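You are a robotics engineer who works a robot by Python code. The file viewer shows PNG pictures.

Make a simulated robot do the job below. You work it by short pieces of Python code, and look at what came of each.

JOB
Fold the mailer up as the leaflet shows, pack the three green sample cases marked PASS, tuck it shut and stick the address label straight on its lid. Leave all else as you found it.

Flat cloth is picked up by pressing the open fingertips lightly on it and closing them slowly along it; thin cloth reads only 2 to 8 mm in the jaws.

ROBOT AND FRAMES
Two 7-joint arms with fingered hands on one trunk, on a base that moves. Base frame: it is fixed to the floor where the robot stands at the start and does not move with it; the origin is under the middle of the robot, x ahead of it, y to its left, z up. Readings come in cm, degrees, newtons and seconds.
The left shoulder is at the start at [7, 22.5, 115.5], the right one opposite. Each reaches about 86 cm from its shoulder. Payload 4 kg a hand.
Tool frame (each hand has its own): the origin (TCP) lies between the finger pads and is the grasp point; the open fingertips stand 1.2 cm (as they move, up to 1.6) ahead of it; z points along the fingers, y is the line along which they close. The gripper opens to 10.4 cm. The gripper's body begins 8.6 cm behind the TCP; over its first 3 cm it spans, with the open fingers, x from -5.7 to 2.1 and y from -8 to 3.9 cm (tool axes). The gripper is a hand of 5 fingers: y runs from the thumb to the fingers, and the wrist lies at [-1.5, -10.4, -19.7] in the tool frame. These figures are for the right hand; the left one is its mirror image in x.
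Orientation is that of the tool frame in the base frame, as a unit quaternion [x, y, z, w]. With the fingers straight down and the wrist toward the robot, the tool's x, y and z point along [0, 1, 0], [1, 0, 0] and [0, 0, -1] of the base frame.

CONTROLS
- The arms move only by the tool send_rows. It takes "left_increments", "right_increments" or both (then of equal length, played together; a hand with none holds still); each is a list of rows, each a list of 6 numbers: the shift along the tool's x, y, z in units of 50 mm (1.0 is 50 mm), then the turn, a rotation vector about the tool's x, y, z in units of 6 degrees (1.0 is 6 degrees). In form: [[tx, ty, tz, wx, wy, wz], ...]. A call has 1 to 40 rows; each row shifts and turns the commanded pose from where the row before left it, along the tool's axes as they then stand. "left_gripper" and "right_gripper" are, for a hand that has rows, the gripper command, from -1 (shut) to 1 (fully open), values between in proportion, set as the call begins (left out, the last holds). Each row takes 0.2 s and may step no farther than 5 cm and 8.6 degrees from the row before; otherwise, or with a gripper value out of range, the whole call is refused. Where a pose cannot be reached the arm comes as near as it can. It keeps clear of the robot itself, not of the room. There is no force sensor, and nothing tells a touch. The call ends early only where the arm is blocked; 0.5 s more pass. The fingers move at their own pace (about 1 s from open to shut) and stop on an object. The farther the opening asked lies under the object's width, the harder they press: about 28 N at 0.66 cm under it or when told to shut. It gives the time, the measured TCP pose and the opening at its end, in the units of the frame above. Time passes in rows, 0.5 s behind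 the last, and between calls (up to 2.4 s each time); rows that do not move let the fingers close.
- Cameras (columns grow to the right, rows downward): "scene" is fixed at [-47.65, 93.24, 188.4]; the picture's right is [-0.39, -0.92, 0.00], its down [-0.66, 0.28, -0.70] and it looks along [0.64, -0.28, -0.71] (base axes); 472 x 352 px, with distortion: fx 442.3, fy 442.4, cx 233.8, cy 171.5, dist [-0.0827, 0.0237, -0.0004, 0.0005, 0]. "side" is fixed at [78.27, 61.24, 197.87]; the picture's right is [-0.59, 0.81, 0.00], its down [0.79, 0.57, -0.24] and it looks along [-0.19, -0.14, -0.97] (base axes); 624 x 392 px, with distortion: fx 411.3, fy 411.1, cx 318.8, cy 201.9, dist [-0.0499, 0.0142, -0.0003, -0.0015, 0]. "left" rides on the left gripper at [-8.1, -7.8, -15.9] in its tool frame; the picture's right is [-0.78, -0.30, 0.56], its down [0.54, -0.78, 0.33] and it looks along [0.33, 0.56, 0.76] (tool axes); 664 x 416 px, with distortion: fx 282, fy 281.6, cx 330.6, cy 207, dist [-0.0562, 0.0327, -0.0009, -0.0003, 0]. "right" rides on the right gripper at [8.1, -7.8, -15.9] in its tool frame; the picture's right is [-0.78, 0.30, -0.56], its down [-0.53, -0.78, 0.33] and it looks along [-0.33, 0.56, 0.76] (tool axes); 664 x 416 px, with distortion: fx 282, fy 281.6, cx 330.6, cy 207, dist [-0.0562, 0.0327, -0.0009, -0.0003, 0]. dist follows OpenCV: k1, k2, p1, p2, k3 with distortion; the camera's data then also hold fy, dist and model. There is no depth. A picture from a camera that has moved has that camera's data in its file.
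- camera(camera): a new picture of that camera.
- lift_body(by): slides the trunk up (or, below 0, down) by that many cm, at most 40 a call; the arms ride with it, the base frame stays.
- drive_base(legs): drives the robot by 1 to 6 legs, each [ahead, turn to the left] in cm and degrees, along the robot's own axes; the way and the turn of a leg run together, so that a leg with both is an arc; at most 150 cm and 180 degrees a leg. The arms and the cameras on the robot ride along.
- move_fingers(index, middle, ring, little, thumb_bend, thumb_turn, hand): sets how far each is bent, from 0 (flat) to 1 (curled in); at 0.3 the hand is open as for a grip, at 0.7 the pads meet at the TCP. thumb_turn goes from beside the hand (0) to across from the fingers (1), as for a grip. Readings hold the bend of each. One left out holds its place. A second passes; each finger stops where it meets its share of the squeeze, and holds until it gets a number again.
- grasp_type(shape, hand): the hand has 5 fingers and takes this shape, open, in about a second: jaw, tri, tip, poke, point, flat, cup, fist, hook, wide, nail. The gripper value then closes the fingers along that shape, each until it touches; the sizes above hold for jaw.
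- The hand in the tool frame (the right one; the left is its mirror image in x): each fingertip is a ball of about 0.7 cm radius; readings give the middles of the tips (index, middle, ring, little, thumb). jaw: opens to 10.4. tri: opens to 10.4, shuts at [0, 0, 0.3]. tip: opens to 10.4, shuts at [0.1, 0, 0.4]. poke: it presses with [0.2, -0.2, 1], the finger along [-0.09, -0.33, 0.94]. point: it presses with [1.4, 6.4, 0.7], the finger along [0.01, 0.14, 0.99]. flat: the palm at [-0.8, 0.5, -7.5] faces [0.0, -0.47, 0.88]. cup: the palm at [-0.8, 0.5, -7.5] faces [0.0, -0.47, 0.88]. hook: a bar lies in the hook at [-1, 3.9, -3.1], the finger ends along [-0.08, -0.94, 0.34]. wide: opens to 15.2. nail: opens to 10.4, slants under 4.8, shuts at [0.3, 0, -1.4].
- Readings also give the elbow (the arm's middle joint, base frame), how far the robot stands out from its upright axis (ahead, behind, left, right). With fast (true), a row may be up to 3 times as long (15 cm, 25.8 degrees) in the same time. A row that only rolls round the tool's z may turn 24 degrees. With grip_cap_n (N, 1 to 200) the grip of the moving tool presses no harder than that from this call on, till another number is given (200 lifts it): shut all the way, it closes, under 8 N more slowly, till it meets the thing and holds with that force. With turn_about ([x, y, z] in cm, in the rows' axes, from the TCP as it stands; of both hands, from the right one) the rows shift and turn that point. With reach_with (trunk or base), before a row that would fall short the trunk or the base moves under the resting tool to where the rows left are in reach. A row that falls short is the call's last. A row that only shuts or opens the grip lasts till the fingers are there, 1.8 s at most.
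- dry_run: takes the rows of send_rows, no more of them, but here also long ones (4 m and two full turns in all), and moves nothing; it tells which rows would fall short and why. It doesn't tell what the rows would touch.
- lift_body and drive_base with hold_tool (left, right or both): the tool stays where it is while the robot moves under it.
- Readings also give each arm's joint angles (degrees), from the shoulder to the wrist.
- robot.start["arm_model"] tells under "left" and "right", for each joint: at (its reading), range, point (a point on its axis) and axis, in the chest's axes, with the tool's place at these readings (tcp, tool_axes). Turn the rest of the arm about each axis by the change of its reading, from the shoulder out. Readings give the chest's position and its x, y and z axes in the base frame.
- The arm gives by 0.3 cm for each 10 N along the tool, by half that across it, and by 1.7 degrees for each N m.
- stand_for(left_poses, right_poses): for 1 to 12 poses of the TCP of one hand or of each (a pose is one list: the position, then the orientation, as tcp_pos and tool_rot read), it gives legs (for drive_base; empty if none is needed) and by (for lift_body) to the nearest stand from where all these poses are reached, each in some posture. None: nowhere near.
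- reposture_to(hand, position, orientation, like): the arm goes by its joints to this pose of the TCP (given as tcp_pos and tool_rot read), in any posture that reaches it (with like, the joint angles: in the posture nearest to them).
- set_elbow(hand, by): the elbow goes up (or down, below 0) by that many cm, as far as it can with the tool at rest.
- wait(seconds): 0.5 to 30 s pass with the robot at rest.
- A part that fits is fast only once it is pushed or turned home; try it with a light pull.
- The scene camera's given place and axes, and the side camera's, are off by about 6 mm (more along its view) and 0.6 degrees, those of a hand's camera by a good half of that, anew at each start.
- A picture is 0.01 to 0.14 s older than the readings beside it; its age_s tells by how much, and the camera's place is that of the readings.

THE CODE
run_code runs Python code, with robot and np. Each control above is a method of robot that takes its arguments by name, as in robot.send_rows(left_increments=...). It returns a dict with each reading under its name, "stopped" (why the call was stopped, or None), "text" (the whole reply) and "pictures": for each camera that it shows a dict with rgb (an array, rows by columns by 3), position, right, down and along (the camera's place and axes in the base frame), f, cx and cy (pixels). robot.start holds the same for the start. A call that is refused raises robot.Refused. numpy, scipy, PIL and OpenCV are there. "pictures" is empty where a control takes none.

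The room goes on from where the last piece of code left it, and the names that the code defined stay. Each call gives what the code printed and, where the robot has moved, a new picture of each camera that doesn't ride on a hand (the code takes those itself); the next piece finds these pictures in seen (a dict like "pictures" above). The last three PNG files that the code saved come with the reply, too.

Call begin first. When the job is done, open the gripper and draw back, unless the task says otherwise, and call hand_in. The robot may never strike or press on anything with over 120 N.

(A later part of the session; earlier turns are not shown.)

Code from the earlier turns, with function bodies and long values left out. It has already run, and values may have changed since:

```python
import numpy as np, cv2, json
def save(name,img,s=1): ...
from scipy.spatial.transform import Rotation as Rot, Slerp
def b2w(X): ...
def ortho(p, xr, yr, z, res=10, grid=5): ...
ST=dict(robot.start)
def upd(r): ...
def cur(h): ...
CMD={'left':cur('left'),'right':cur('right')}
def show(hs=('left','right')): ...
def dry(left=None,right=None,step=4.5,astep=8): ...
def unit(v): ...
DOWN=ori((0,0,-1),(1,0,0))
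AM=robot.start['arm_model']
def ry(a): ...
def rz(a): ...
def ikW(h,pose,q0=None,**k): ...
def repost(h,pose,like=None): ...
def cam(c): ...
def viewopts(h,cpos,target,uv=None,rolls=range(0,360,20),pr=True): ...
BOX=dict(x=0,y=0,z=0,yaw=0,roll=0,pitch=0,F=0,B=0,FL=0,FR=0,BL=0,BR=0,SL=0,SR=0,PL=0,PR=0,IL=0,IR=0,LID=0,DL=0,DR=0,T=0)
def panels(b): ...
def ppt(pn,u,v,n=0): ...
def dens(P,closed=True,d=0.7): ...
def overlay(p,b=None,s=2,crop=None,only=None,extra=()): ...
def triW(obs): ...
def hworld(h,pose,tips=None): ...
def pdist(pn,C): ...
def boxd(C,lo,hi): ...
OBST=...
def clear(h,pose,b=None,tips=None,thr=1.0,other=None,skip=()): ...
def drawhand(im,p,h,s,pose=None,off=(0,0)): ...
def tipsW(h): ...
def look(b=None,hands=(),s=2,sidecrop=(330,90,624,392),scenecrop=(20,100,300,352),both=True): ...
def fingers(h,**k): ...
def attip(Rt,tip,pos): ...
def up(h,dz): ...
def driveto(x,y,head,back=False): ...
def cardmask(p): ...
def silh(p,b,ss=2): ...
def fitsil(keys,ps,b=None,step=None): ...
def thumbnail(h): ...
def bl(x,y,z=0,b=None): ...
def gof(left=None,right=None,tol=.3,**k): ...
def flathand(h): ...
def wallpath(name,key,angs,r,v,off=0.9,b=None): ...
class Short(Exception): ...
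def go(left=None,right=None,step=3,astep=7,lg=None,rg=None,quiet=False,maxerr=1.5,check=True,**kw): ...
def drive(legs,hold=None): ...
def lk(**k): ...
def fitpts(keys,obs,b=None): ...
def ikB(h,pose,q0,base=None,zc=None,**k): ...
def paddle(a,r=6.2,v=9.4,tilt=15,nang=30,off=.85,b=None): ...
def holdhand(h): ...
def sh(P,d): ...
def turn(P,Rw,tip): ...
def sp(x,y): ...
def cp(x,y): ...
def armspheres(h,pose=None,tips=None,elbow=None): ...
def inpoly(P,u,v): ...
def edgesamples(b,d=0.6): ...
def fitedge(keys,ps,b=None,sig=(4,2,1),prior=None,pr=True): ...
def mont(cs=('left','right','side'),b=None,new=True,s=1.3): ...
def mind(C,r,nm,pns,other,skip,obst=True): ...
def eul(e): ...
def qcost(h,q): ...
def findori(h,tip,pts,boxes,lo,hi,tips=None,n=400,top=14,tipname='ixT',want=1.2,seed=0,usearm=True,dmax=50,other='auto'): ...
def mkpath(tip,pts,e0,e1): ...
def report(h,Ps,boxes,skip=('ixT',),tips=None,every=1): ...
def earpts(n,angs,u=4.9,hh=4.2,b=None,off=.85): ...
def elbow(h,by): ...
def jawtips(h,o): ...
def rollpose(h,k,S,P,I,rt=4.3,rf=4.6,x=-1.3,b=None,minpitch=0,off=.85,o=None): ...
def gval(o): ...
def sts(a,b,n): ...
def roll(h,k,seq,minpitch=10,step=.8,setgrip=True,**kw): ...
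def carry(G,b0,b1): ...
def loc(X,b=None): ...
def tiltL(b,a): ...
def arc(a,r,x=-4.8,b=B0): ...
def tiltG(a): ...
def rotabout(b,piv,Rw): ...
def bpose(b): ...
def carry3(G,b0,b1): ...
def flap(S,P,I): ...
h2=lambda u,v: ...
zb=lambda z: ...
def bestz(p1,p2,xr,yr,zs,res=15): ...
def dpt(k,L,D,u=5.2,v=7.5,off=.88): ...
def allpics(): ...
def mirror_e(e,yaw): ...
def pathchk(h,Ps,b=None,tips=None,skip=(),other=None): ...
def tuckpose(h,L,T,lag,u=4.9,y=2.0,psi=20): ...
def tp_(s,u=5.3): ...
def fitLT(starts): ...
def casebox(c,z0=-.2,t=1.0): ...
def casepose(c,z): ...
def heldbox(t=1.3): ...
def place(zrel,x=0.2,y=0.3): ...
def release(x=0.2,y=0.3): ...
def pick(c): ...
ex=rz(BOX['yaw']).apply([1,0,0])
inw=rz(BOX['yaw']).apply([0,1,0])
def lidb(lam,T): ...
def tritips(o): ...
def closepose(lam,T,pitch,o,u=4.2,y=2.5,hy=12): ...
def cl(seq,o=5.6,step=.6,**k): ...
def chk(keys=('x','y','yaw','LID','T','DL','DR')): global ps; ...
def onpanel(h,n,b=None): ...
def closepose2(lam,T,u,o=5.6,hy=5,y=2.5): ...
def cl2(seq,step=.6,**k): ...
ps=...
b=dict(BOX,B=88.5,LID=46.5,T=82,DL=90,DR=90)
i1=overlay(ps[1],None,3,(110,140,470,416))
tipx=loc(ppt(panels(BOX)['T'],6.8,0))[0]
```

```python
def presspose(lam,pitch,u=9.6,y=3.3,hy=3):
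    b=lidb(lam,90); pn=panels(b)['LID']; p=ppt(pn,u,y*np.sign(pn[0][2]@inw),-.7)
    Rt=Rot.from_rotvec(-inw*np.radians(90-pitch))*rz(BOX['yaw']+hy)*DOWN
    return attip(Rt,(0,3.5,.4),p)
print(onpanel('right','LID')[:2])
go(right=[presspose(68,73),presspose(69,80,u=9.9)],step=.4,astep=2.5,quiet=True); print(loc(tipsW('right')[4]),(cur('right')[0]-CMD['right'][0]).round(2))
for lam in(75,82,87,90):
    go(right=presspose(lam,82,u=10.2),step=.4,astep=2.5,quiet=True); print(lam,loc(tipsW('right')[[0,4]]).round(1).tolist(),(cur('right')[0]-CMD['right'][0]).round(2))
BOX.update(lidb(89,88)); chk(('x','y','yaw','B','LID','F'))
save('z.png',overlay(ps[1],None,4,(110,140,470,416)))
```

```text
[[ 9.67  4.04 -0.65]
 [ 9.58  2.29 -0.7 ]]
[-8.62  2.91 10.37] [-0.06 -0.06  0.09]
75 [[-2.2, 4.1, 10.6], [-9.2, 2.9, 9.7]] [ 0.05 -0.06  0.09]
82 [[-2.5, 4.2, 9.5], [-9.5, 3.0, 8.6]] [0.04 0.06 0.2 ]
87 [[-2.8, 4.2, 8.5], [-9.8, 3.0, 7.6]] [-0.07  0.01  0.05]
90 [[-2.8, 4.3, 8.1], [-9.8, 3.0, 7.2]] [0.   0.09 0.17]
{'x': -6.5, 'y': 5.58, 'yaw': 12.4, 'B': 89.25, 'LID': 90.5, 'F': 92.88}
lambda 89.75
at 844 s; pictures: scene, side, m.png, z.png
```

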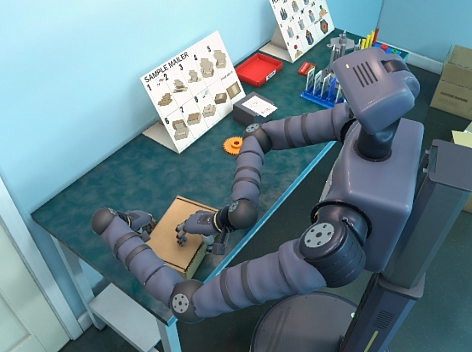

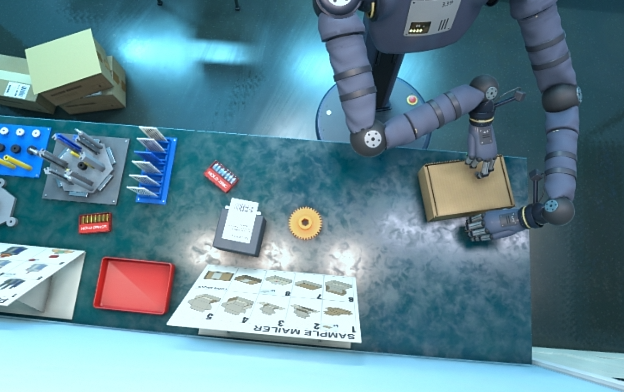

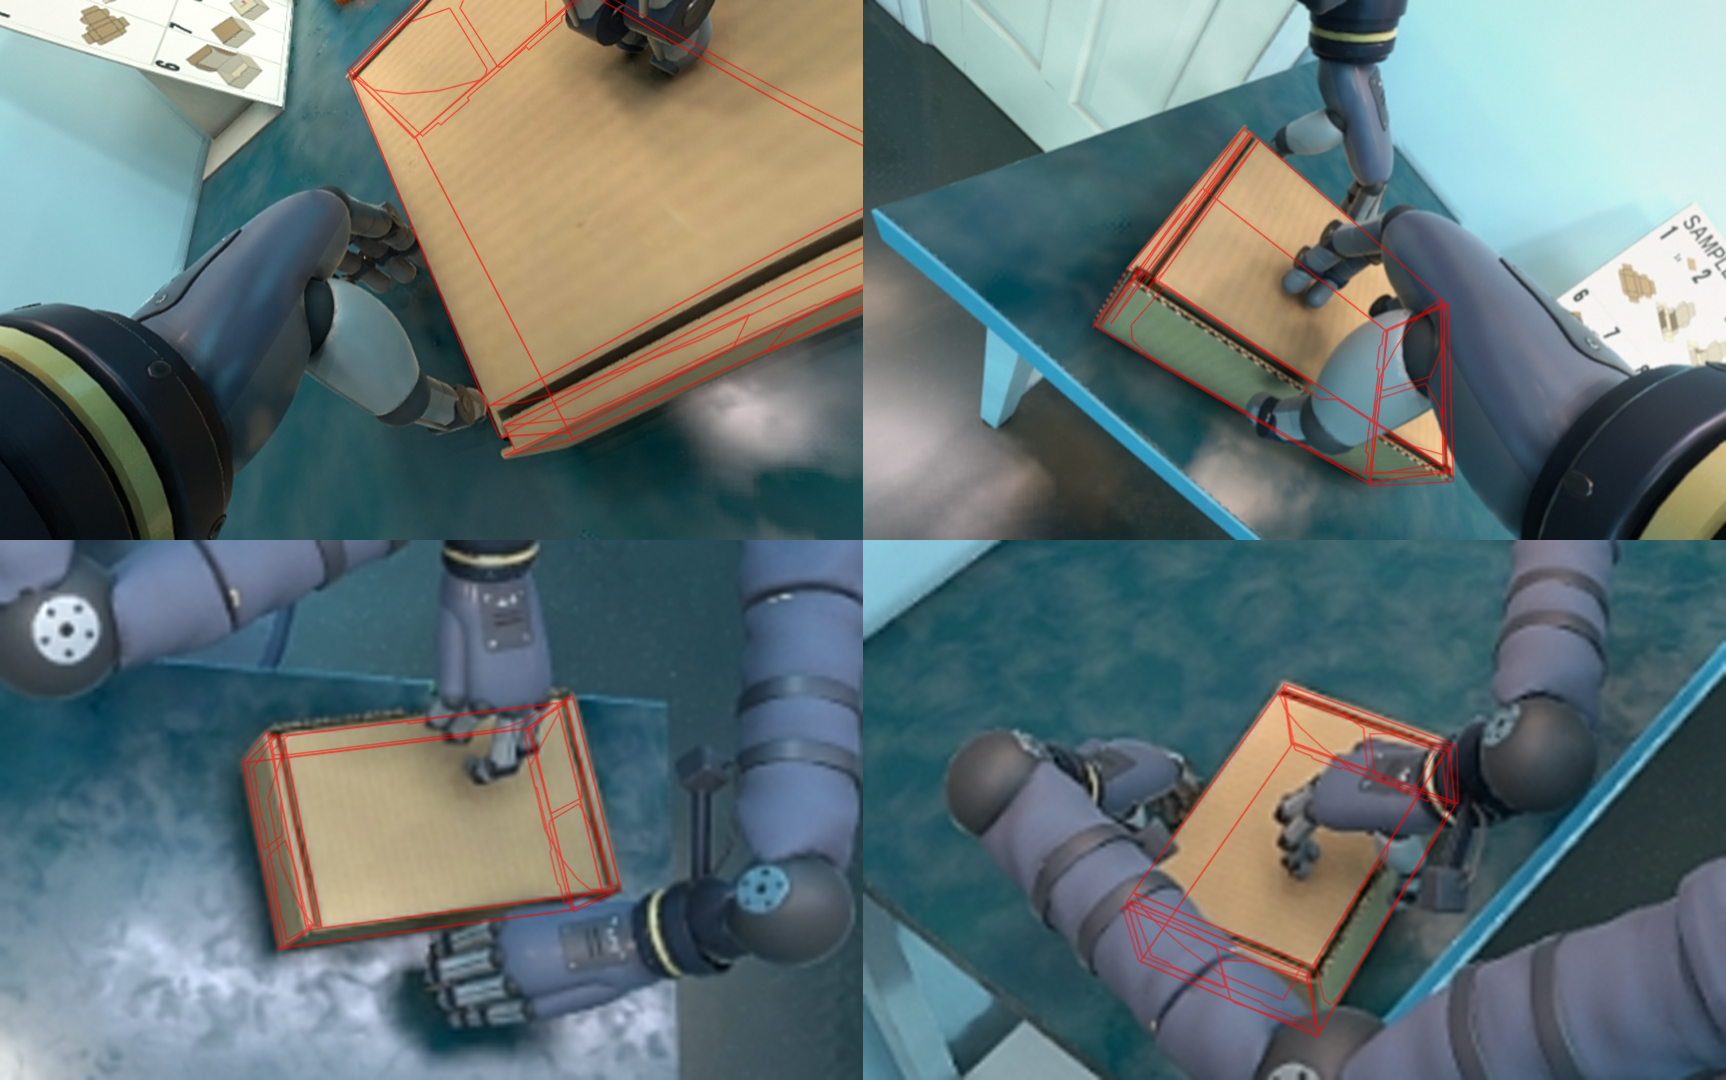

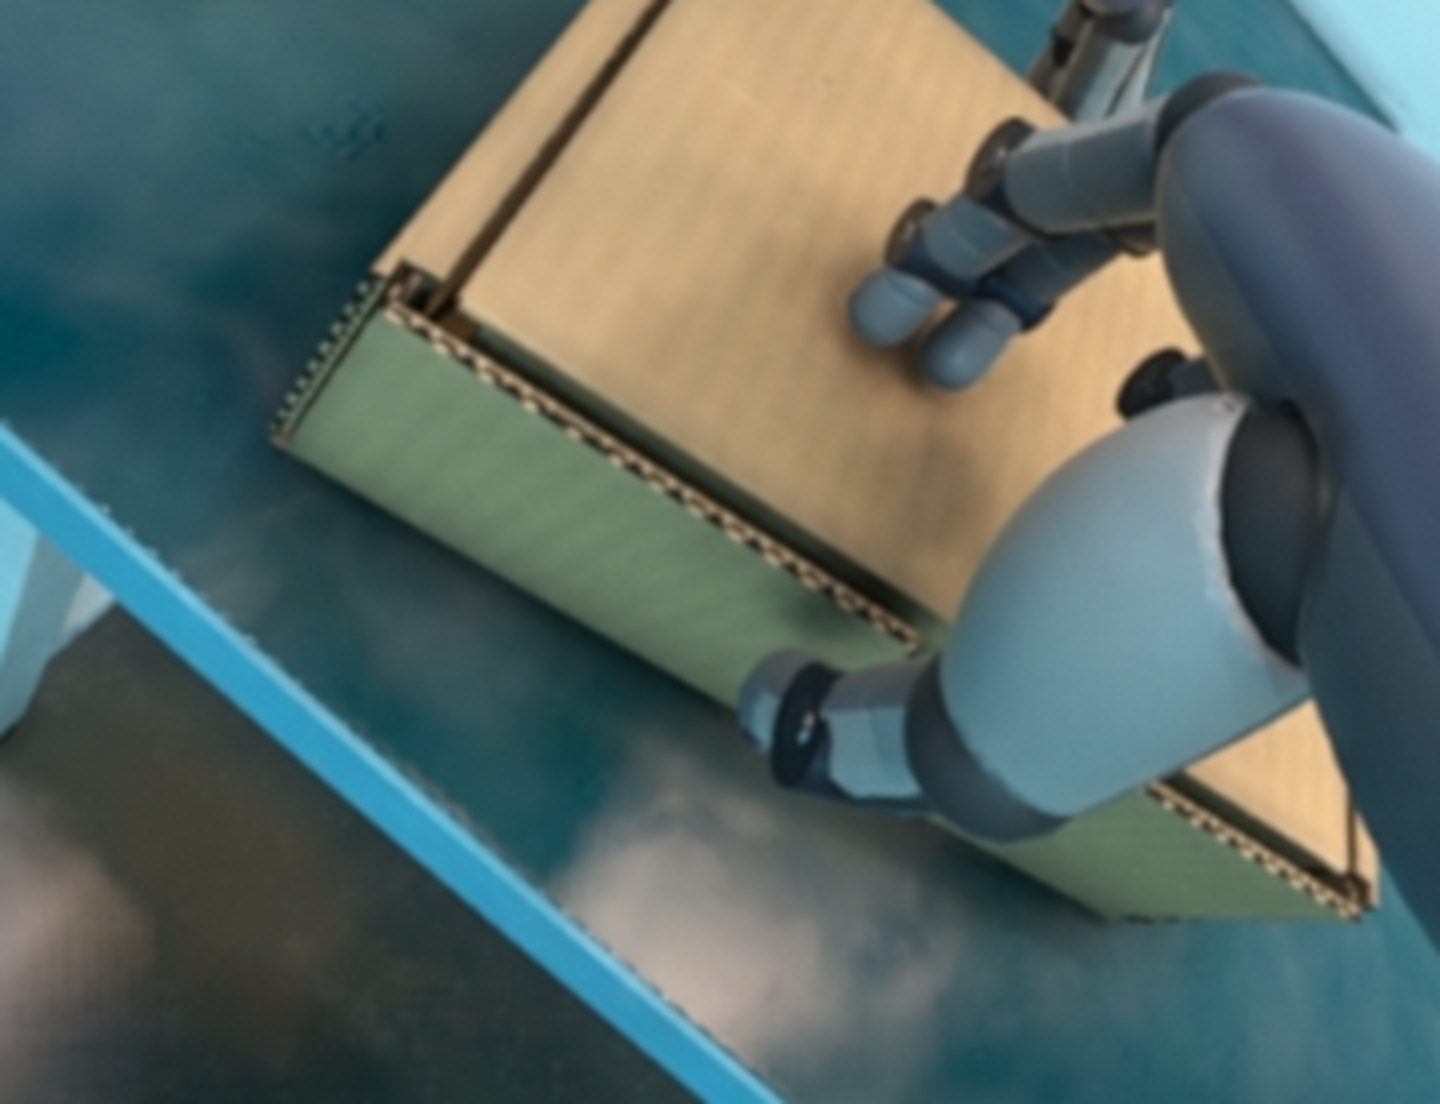

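```python
BOX['F']=87
for lam in(91.5,93,94.5):
    go(right=presspose(lam,82,u=10.2),step=.3,astep=2.5,quiet=True); e=(cur('right')[0]-CMD['right'][0]); print(lam,loc(tipsW('right')[[0,1]]).round(2).tolist(),e.round(2))
    if e[2]>.4: break
p0=cam('left')
go(right=up('right',1.2),step=.3,quiet=True); go(right=up('right',3),step=1,quiet=True)
p1=cam('left'); upd(robot.wait(seconds=5)); chk(('B','LID')); p2=ps[0]
save('z.png',np.vstack([overlay(p,None,4,(364,130,664,330)) for p in(p0,p1,p2)]))
```

```text
91.5 [[-2.89, 4.22, 7.83], [-2.8, 2.46, 7.84]] [-0.08 -0.01  0.19]
93 [[-2.75, 4.28, 7.57], [-2.64, 2.55, 7.57]] [0.06 0.08 0.17]
94.5 [[-2.73, 4.28, 7.56], [-2.6, 2.48, 7.54]] [0.08 0.09 0.41]
{'B': 89.81, 'LID': 90.87}
lambda 90.68
at 853 s; pictures: scene, side, m.png
```

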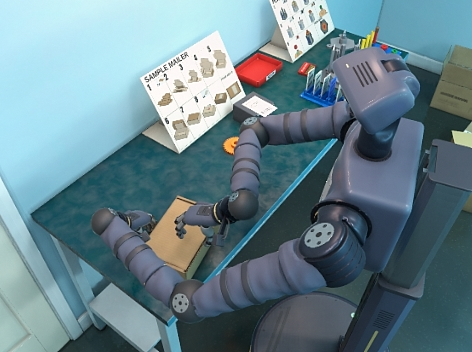

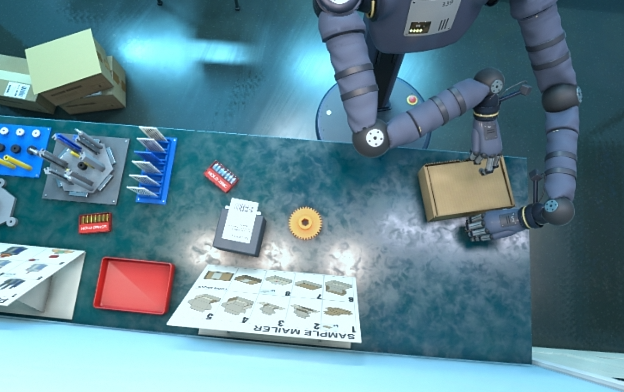

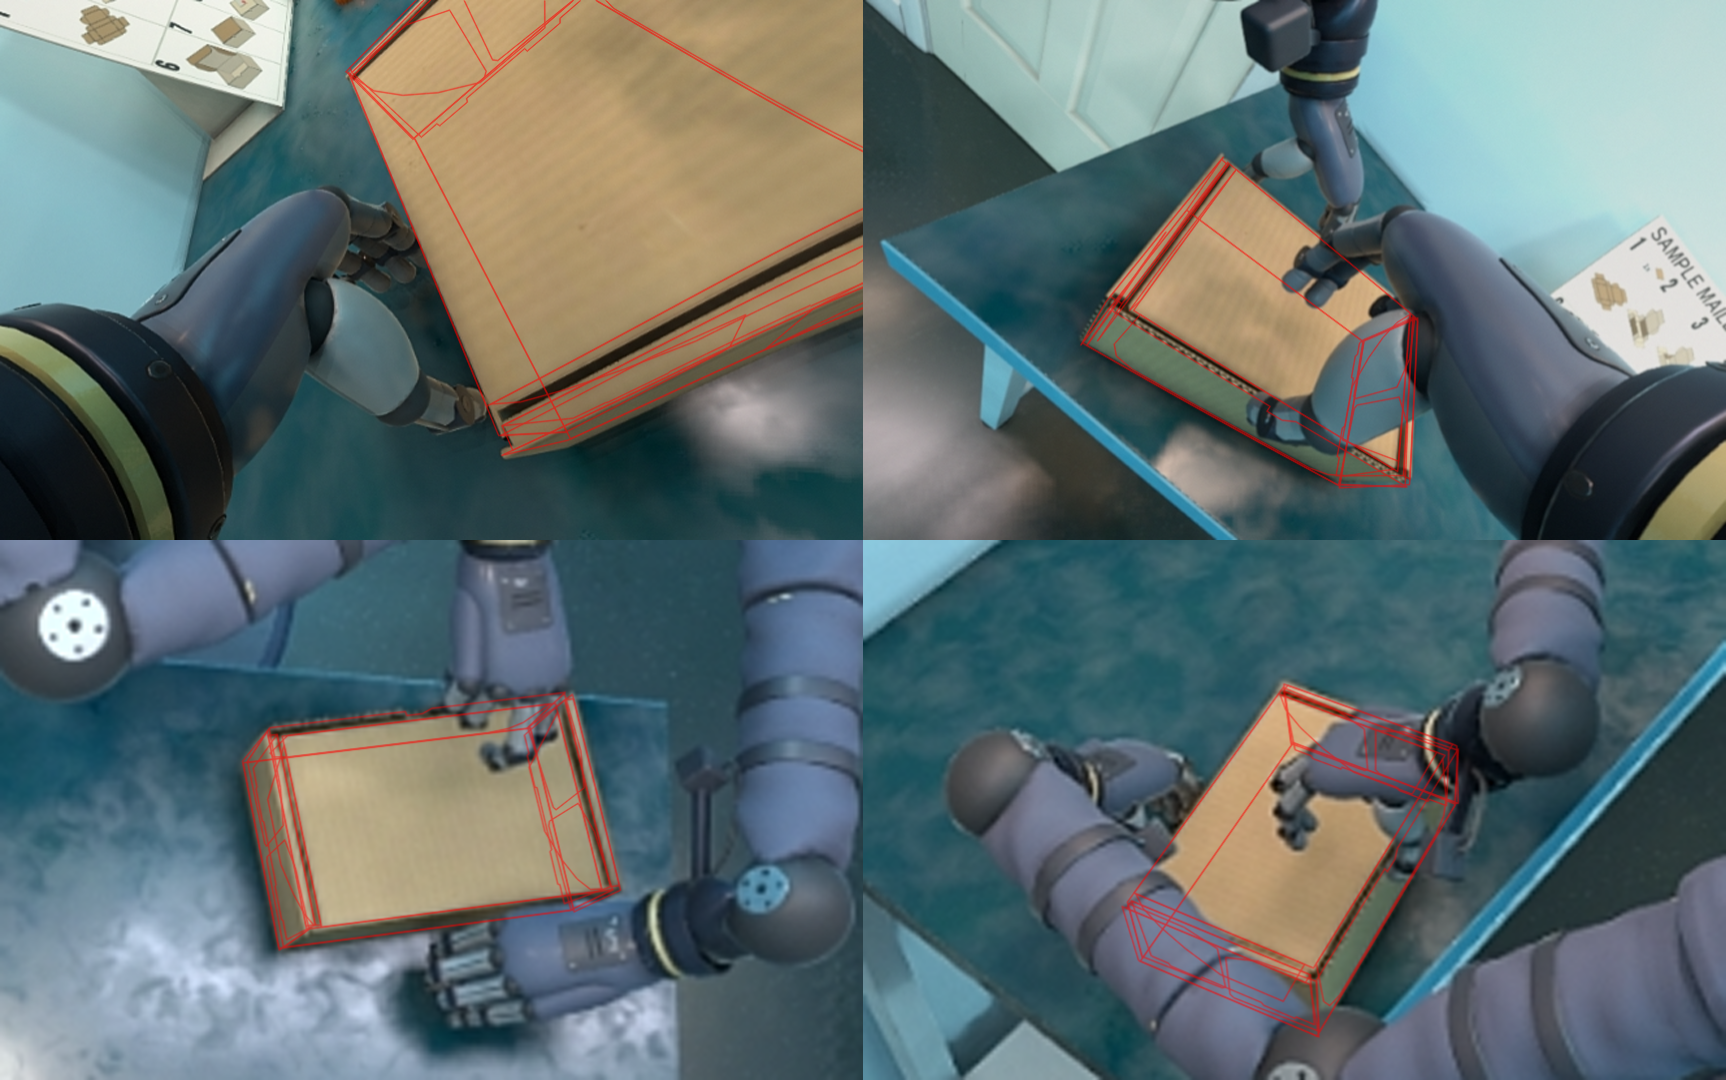

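```python
BOX.update(T=87,DL=90,DR=90,F=87)
go(left=[sh(CMD['left'],ex*1.5),sh(CMD['left'],ex*2+inw*6+(0,0,10)),(bl(2,24,16),rz(BOX['yaw']-60)*DOWN)],quiet=True)
go(right=[up('right',6),(np.array([-6,-25,20.]),rz(25)*DOWN)],quiet=True)
OBST['gear']=((1.5,-45.5,0),(11.5,-35,2.5))
o=viewopts('right',np.array([-4,-50,26.]),(10,-57,7))
o2=viewopts('right',np.array([-3,-40,13.]),(6,-57,6))
o3=viewopts('right',np.array([10,-60,26.]),(24,-63,5))
show()
```

```text
128 40 [ 12.64 -57.58  18.93] wrist [ -1.31 -53.2   35.8 ] [ 38.  91. -42. 106.  56. -51. -23.]
142 20 [ 13.54 -54.4   18.42] wrist [  0.15 -50.31  35.81] [ 41.  84. -40. 106.  58. -59. -46.]
148 0 [ 13.49 -51.27  17.23] wrist [  0.76 -47.2   35.11] [ 44.  78. -42. 106.  58. -67. -64.]
162 340 [ 12.5  -48.57  15.51] wrist [  0.44 -44.25  33.79] [ 46.  75. -46. 109.  58. -73. -80.]
132 320 [  7.7  -56.15  16.03] wrist [ -4.17 -38.78  23.52] [ 37.  70. -55. 115.  -4. -99.  10.]
148 300 [ 10.26 -54.32  14.89] wrist [ -1.39 -37.15  23.14] [ 44.  65. -60. 109.   1. -96. -10.]
150 340 [  4.76 -57.74  16.11] wrist [ -7.08 -40.04  22.85] [  29.   74.  -51.  120.   -8. -102.   32.]
173 280 [ 12.12 -52.48  12.81] wrist [  0.93 -35.35  21.75] [ 50.  61. -67. 103.   7. -96. -27.]
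146 140 [ 18.8  -71.58  12.85] wrist [  4.7  -68.4   29.87] [ 30.  80. -32.  68.  63. -38.  17.]
168 160 [ 16.09 -71.01  10.97] wrist [  2.32 -67.08  28.09] [  5.  65.  10.  76.  43. -53.  33.]
179 180 [ 13.79 -69.36   9.2 ] wrist [  0.53 -64.84  26.58] [  4.  53.  22.  83.  29. -65.  49.]
182 120 [ 21.58 -70.99  14.62] wrist [  7.38 -68.62  31.69] [ 38.  72. -26.  61.  67. -44. -17.]
left pos [-9.71 29.58 15.79] err [-0.01  0.13 -0.21] aerr 0.3 open 7.42 q [42, 61, -27, 96, 94, -80, -41] elb [-45.  38.  26.]
right pos [ -6.05 -24.94  20.29] err [-0.05  0.06  0.29] aerr 0.2 open 5.63 q [89, 70, -83, 142, 61, -77, 64] elb [-19. -61.  38.]
at 859 s; pictures: scene, side
```

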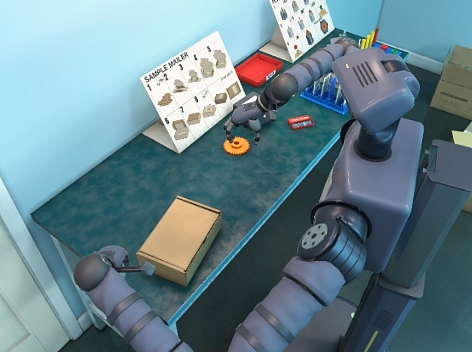

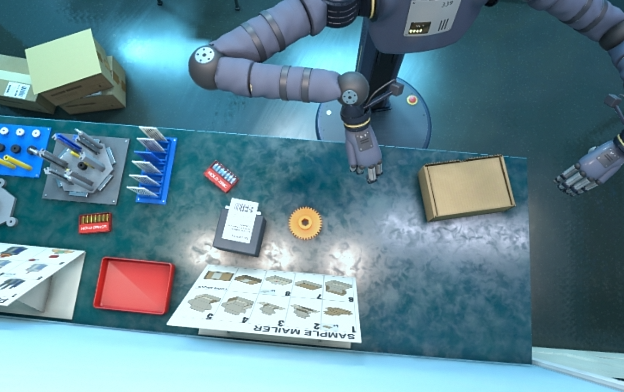

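```python
V2=o2[2][2]; V1=o[0][2]
print(pathchk('right',[sh(V2,(0,8,5)),V2]))
gof(right=[sh(V2,(0,8,5)),V2]); pd1=cam('right')
print(pathchk('right',[V1]))
gof(right=V1); pd2=cam('right')
save('z.png',np.vstack([overlay(pd1,None,3,(0,20,480,380)),overlay(pd2,None,3,(0,20,480,380))]))
```

```text
right min (7.39, 'disp', 'ixT') at 24 of 25
7.39
right pos [  4.7  -57.76  16.1 ] err [-0.06 -0.03 -0.01] aerr 0.3 open 5.63 q [94, 76, -124, 120, 4, -103, 49] elb [-22. -63.  37.]
right min (4.35, 'leaflet', 'mi') at 10 of 11
4.35
right pos [ 12.84 -57.58  18.96] err [ 0.2  -0.01  0.03] aerr 0.2 open 5.63 q [107, 90, -110, 106, 56, -52, -24] elb [-29. -67.  37.]
at 865 s; pictures: scene, side
```

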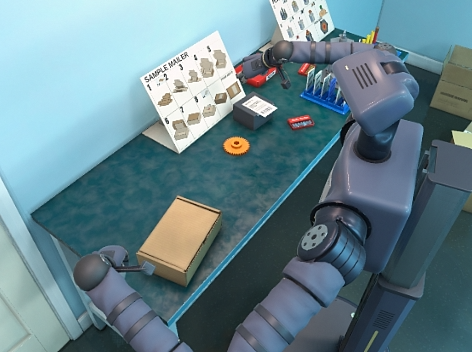

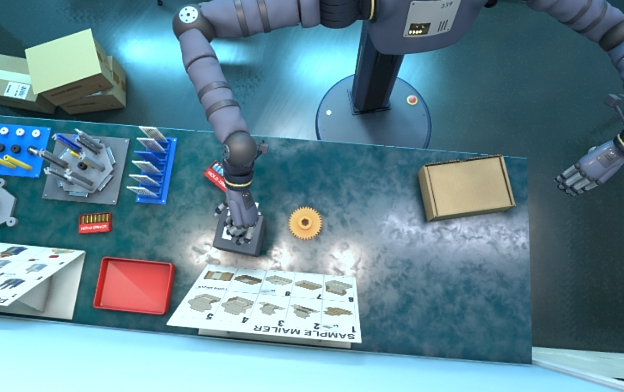

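```python
save('a.png',overlay(pd1,None,3,(0,20,480,380))); save('b.png',overlay(pd2,None,3,(0,20,480,380)))
```

```text
at 865 s; pictures: a.png, b.png
```

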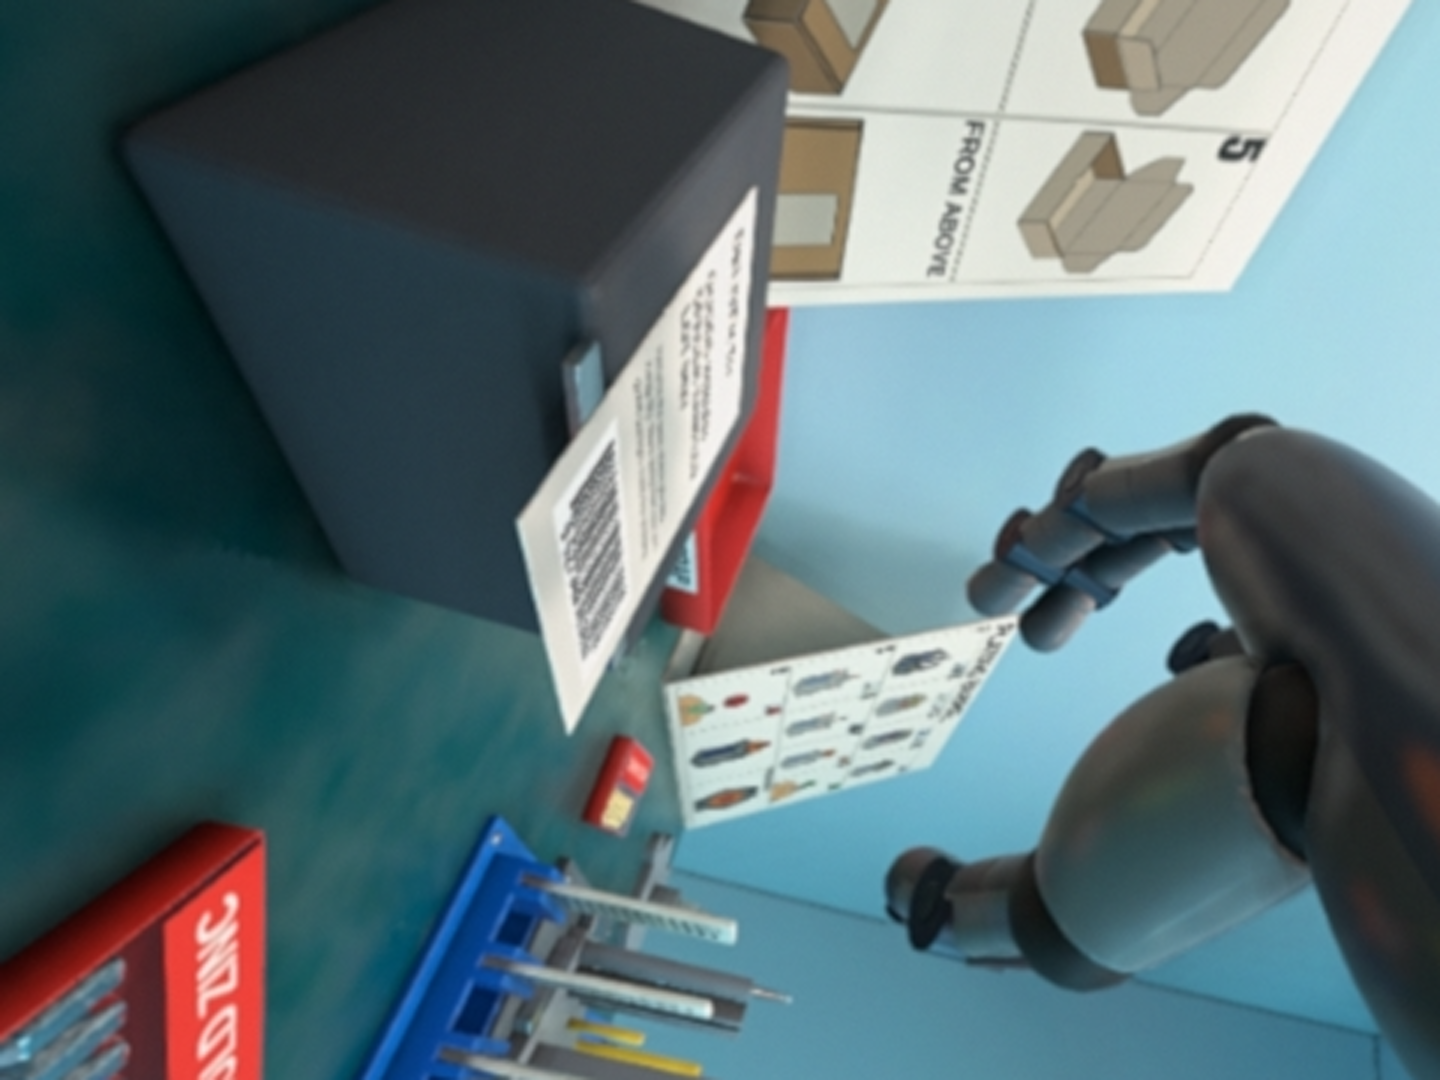

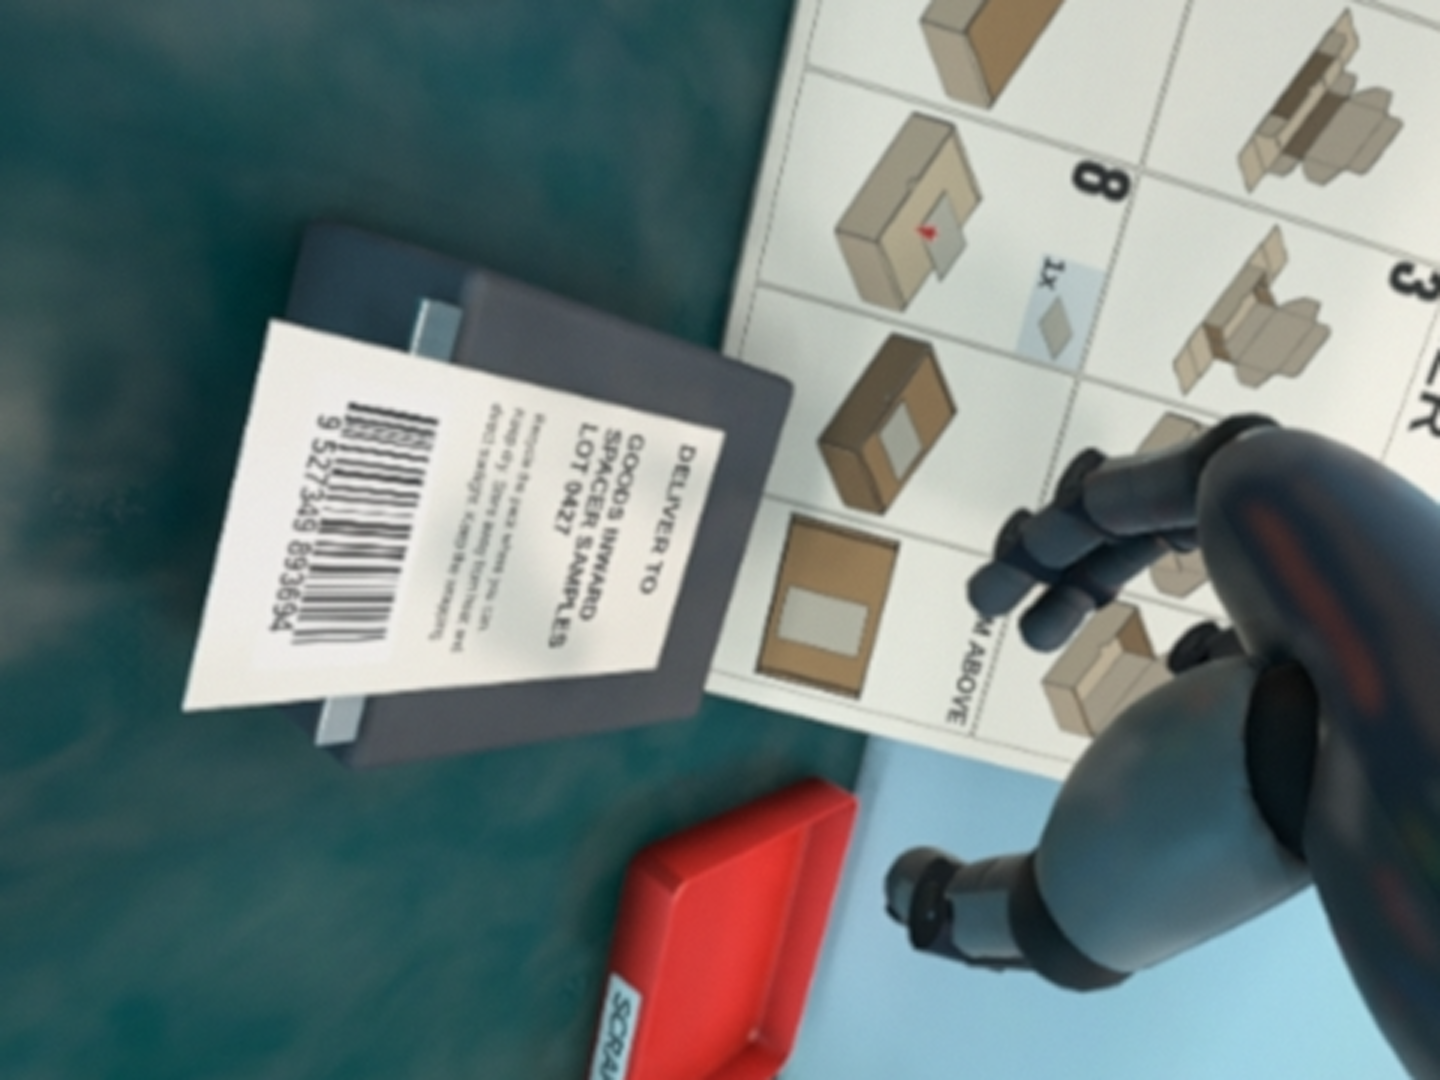

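```python
h3=lambda u,v:((u+.5)/3-.5,(v+.5)/3-.5+20)
LC={}
for n,a,b_ in [('FL',(517,522),(272,319)),('FR',(570,735),(183,711)),('BL',(757,187),(726,431)),('BR',(745,412),(657,668)),('barL',(570,355),(420,297)),('dispFLtop',(595,283),(478,274)),('dispFLbot',(125,137),(312,222))]:
    LC[n]=triW([(pd1,h3(*a)),(pd2,h3(*b_))]); print(n,LC[n])
LC={k:v[0] for k,v in LC.items()}
print(np.linalg.norm(LC['FL']-LC['FR']),np.linalg.norm(LC['BL']-LC['BR']),np.linalg.norm(LC['FL']-LC['BL']),np.linalg.norm(LC['FR']-LC['BR']))
im=overlay(pd2,None,3,(0,20,480,380))
Hm=cv2.getPerspectiveTransform(np.float32([(900,543),(860,699),(756,670),(793,514)]),np.float32([(100,100),(100+23.4*40,100),(100+23.4*40,100+15*40),(100,100+15*40)]))
a=cv2.warpPerspective(im,Hm,(1140,800),flags=cv2.INTER_CUBIC)
save('a.png',a); save('b.png',ortho(pd2,(0,20),(-66,-48),7.0,res=45,grid=2))
```

```text
FL (array([  3.94, -52.81,   7.15]), [0.02, 0.02])
FR (array([  3.16, -60.4 ,   7.2 ]), [0.0, 0.0])
BL (array([ 15.27, -53.96,   7.24]), [0.02, 0.02])
BR (array([ 14.43, -61.45,   7.4 ]), [0.06, 0.06])
barL (array([  6.59, -51.87,   6.85]), [0.08, 0.08])
dispFLtop (array([  7.63, -51.14,   6.9 ]), [0.07, 0.07])
dispFLbot (array([  7.56, -51.19,  -0.22]), [0.04, 0.04])
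7.629628529571556 7.534973833630556 11.390309973591926 11.32932563245565
at 865 s; pictures: a.png, b.png
```

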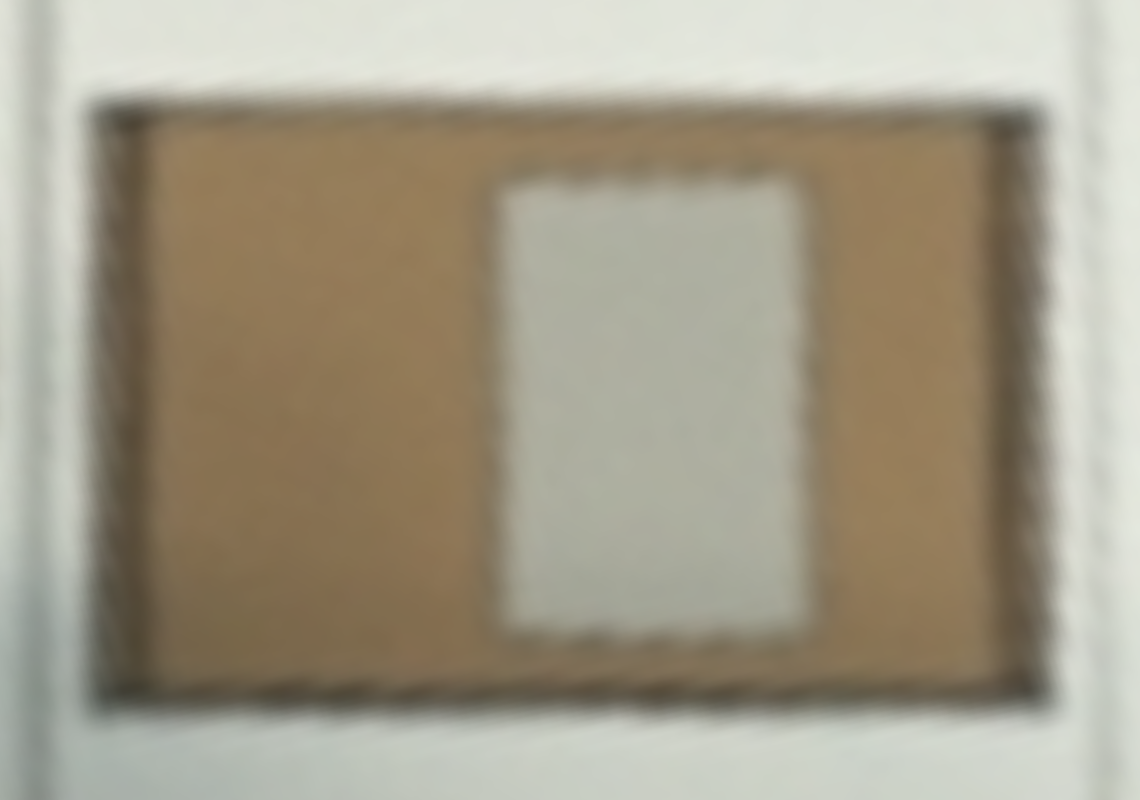

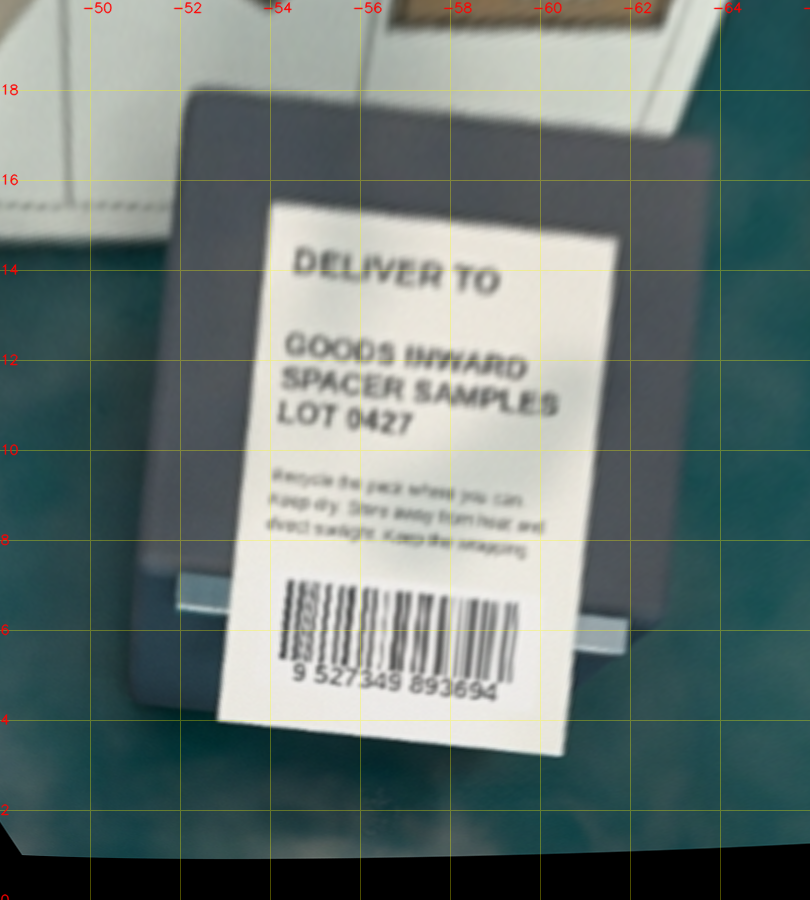

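```python
LF=(LC['FL']+LC['FR'])/2; LBk=(LC['BL']+LC['BR'])/2; lyaw=np.degrees(np.arctan2(*(LBk-LF)[[1,0]])); print(LF,lyaw)
ld=rz(lyaw).apply([1,0,0])
def hp(yaw,pitch): return rz(yaw)*ry(-(90-pitch))*DOWN
GP=attip(hp(lyaw,27),(0,0,.33),LF+ld*1.15)
PP=attip(hp(BOX['yaw'],35),(0,0,.33),bl(-4.3,-2.1,9.2))
OBST['disp']=((7,-64,0),(18.5,-50.8,7.0)); OBST['bar']=((6.0,-62,6.4),(7.2,-51.8,7))
print(clear('right',GP,None,tritips(3),thr=3),clear('right',GP,None,tritips(.05),thr=3),clear('right',PP,BOX,tritips(.05),thr=3))
rng=np.random.default_rng(0); rg_=np.array(AM['right']['range'])
for name,P in(('pick',GP),('place',PP)):
  for zc in (104,111,118):
    S=[]
    for q0 in [[20,40,-30,100,40,-30,20],[30,60,-50,100,-40,-30,100],[0,30,0,100,90,-30,-20],[40,20,-60,100,0,-60,70],[10,50,-30,90,0,30,40]]:
        q,e,el=ikB('right',P,q0,None,zc,w=1e-3)
        if e<.05: S.append((q.round().astype(int).tolist(),el.round().tolist()))
    print(name,zc); [print('   ',s) for s in S]
print(ST['chest position'])
```

```text
[  3.55 -56.6    7.17] -5.571253787419066
{'table': ('wrist', 2.4), 'disp': ('ixT', 1.7), 'bar': ('ixT', 1.4)} {'table': ('wrist', 2.4), 'disp': ('ixT', 1.3), 'bar': ('ixT', 0.4)} {'F': ('th', 0.8), 'LID': ('thT', 0.7), 'T': ('th', 0.8)}
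pick 104
    ([-27, 25, 43, 123, 30, -12, 9], [-47.0, -53.0, -3.0])
    ([29, 107, -79, 123, -58, -71, 150], [-35.0, -67.0, 31.0])
    ([-16, 14, 48, 123, 58, -24, -29], [-44.0, -46.0, -7.0])
    ([-33, 31, 40, 123, -11, -11, 54], [-48.0, -56.0, -0.0])
    ([-31, 30, 41, 123, 1, -11, 41], [-48.0, -56.0, -1.0])
pick 111
    ([-29, 22, 36, 115, 27, 1, 7], [-49.0, -52.0, 3.0])
    ([16, 97, -75, 115, -62, -78, 152], [-31.0, -67.0, 33.0])
    ([-29, 23, 36, 115, 72, 1, -37], [-49.0, -52.0, 4.0])
    ([-44, 43, 27, 115, -83, -26, 133], [-48.0, -62.0, 12.0])
    ([-29, 22, 36, 115, -3, 0, 37], [-49.0, -52.0, 3.0])
pick 118
    ([-29, 22, 30, 104, 28, 13, 4], [-49.0, -51.0, 10.0])
    ([6, 86, -68, 104, -67, -80, 154], [-30.0, -67.0, 34.0])
    ([-34, 32, 23, 104, 62, 21, -23], [-48.0, -56.0, 14.0])
    ([17, 86, -80, 104, -67, -81, 154], [-30.0, -67.0, 34.0])
    ([-26, 18, 33, 104, -1, 12, 29], [-48.0, -49.0, 9.0])
place 104
    ([13, -8, -65, 122, -70, -78, 46], [-33.0, -27.0, -8.0])
    ([21, -4, -70, 122, -65, -87, 49], [-28.0, -28.0, -7.0])
    ([3, -13, -60, 122, -74, -67, 42], [-39.0, -26.0, -8.0])
    ([37, 0, -80, 122, -56, -102, 58], [-20.0, -28.0, -2.0])
    ([-12, -22, -54, 122, -80, -50, 37], [-47.0, -23.0, -6.0])
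place 111
    ([10, -1, -68, 116, -74, -76, 59], [-34.0, -31.0, -2.0])
    ([14, 1, -71, 116, -71, -80, 61], [-31.0, -32.0, -1.0])
    ([-23, -23, -46, 116, 85, 34, -125], [-53.0, -24.0, 3.0])
    ([31, 5, -83, 116, -61, -97, 68], [-23.0, -32.0, 2.0])
    ([-10, -12, -54, 116, -85, -51, 54], [-46.0, -28.0, -1.0])
place 118
    ([11, 4, -71, 107, -76, -77, 74], [-33.0, -34.0, 5.0])
    ([11, 4, -72, 107, -76, -77, 74], [-33.0, -34.0, 5.0])
    ([-27, -23, -39, 107, 64, 29, -100], [-55.0, -25.0, 10.0])
    ([28, 7, -87, 107, -64, -94, 80], [-24.0, -33.0, 8.0])
    ([-7, -5, -56, 107, -90, -56, 71], [-43.0, -32.0, 5.0])
[0.08, 36.41, 117.79]
at 865 s; pictures: none, as the robot has not moved
```

```python
GP=attip(hp(lyaw,25),(0,0,.33),LF+ld*1.2)
A1=(GP[0]-ld*4+(0,0,12),hp(lyaw,45)); A2=sh(GP,-ld*4.5+(0,0,5)); A3=sh(GP,-ld*4)
print(pathchk('right',[A1,A2,A3]))
dry(right=[A1,A2,A3])
go(right=[A1],rg=gval(3.0)); 
```

```text
right min (2.24, 'table', 'wrist') at 24 of 25
2.24
every row is in reach
right fingertips at the last pose, as now bent (base frame): [[66.9, 29.7, 90.8], [67.6, 28.1, 90.8], [61.9, 23.5, 89.4], [61.7, 22.3, 89.6], [64.5, 27.5, 84.4]]
right pos [  0.42 -56.27  19.48] err [-0.04  0.03  0.17] aerr 0.2 open 3.18 q [131, 142, -131, 132, 15, -27, 43] elb [-51. -61.  20.]
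at 868 s; pictures: scene, side
```

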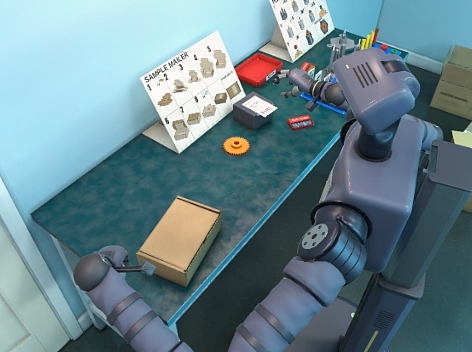

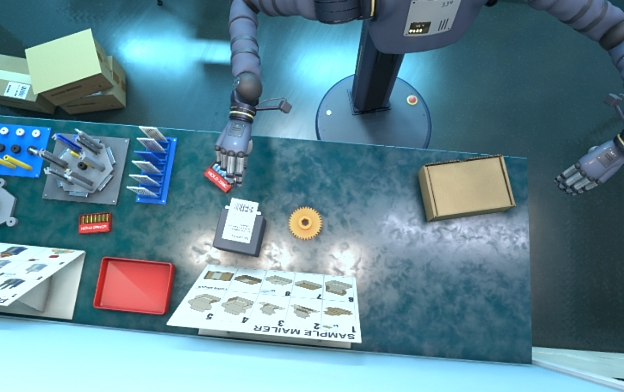

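```python
H0=(np.array([0,-50,30.]),hp(lyaw,50))
go(right=H0,quiet=True)
q,e=ikW('right',H0,q0=[15,80,-40,130,-20,-60,90]); print(q.round(),e)
repost('right',H0,like=q)
dry(right=[A1,A2,A3])
```

```text
right hand would fall short: row 5 (row 5: joint 4 at its end (1 is at the shoulder); short by 1.9 cm and 1.0 degrees; the last pose is in reach with the trunk moved by -5.0 cm; with reach_with the robot looks for a place from which the rows are in reach)
right fingertips at the last pose, as now bent (base frame): [[63.3, 34.7, 111.5], [64.0, 33.2, 111.5], [59.3, 29.2, 114.2], [59.3, 28.0, 114.6], [60.4, 32.5, 108.8]]
Traceback (most recent call last):
  File "code167", line 2, in <module>
    go(right=H0,quiet=True)
    ~~^^^^^^^^^^^^^^^^^^^^^
  File "code36", line 11, in go
    if 'every row is in reach' not in d['text']: print(d['text']); raise Short('dry run')
                                                                   ^^^^^^^^^^^^^^^^^^^^^^
Short: dry run
at 868 s; pictures: scene, side
```

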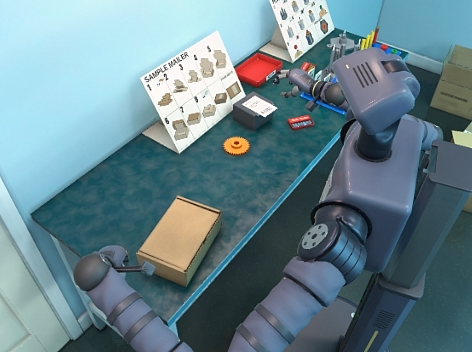

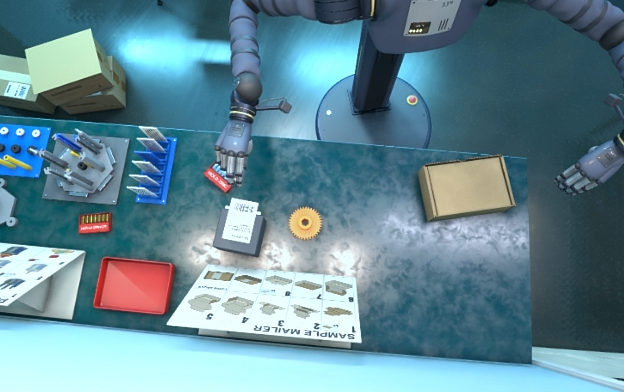

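```python
drive([[-8,0]])
H0=(np.array([-2,-50,29.]),hp(lyaw,52))
go(right=H0,quiet=True)
q,e=ikW('right',H0,q0=[15,80,-40,130,-20,-60,90]); print(q.round(),e)
repost('right',H0,like=q)
dry(right=[A1,A2,A3])
```

```text
stopped None base W [-59.4 -17.5  14.5]
[ 32. 115. -44. 137.   9. -48. 106.] 0.0008316353297615366
right pos [ -2.01 -49.99  29.01] err [0. 0. 0.] aerr 0.0 open 3.18 q [35, 114, -46, 137, 10, -48, 104] elb [-45. -69.  49.]
every row is in reach
right fingertips at the last pose, as now bent (base frame): [[66.4, 29.3, 89.5], [67.1, 27.7, 89.5], [61.9, 23.5, 89.4], [61.7, 22.2, 89.6], [64.9, 27.7, 85.5]]
at 874 s; pictures: scene, side
```

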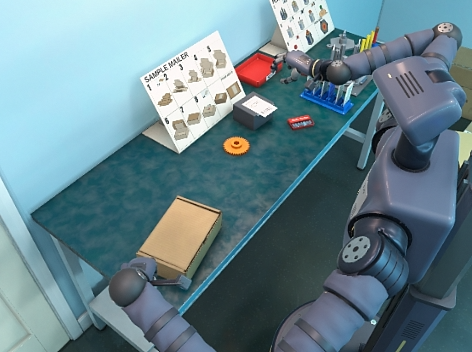

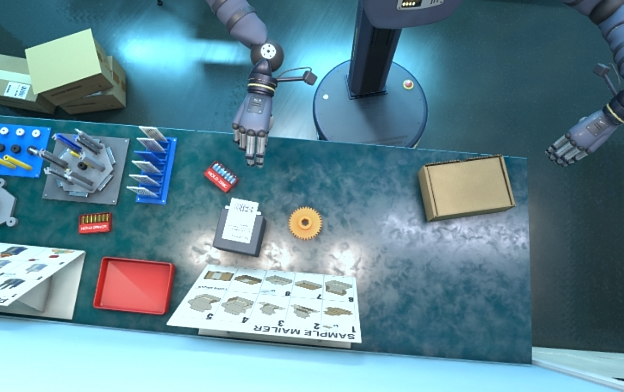

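```python
gof(right=[A1,A2],step=2); gof(right=A3,step=1)
def labelpoly(F,d,n=(0,0,1)):
    d=unit(d); w=unit(np.cross(n,d)); return dens(np.array([F+w*3.8,F+w*3.8+d*11.4,F-w*3.8+d*11.4,F-w*3.8,F+w*3.8]))
p=cam('right'); save('a.png',overlay(p,None,3,(100,60,480,400),extra=[labelpoly(LF,LBk-LF)]))
print(tipsW('right')[[0,1,4]].round(2), b2w(ST['right_elbow']))
```

```text
right pos [  0.06 -56.16  12.25] err [ 0.09  0.1  -0.06] aerr 0.2 open 3.18 q [33, 88, -87, 109, -63, -77, 148] elb [-36. -69.  35.]
right pos [  0.59 -56.36   7.35] err [ 0.13 -0.06  0.04] aerr 0.2 open 3.18 q [30, 81, -88, 100, -65, -79, 151] elb [-35. -68.  31.]
[[  1.9  -55.68   9.13]
 [  1.78 -57.35   9.13]
 [ -0.18 -56.29   5.21]] [-35.01 -67.81  31.45]
at 879 s; pictures: scene, side, a.png
```

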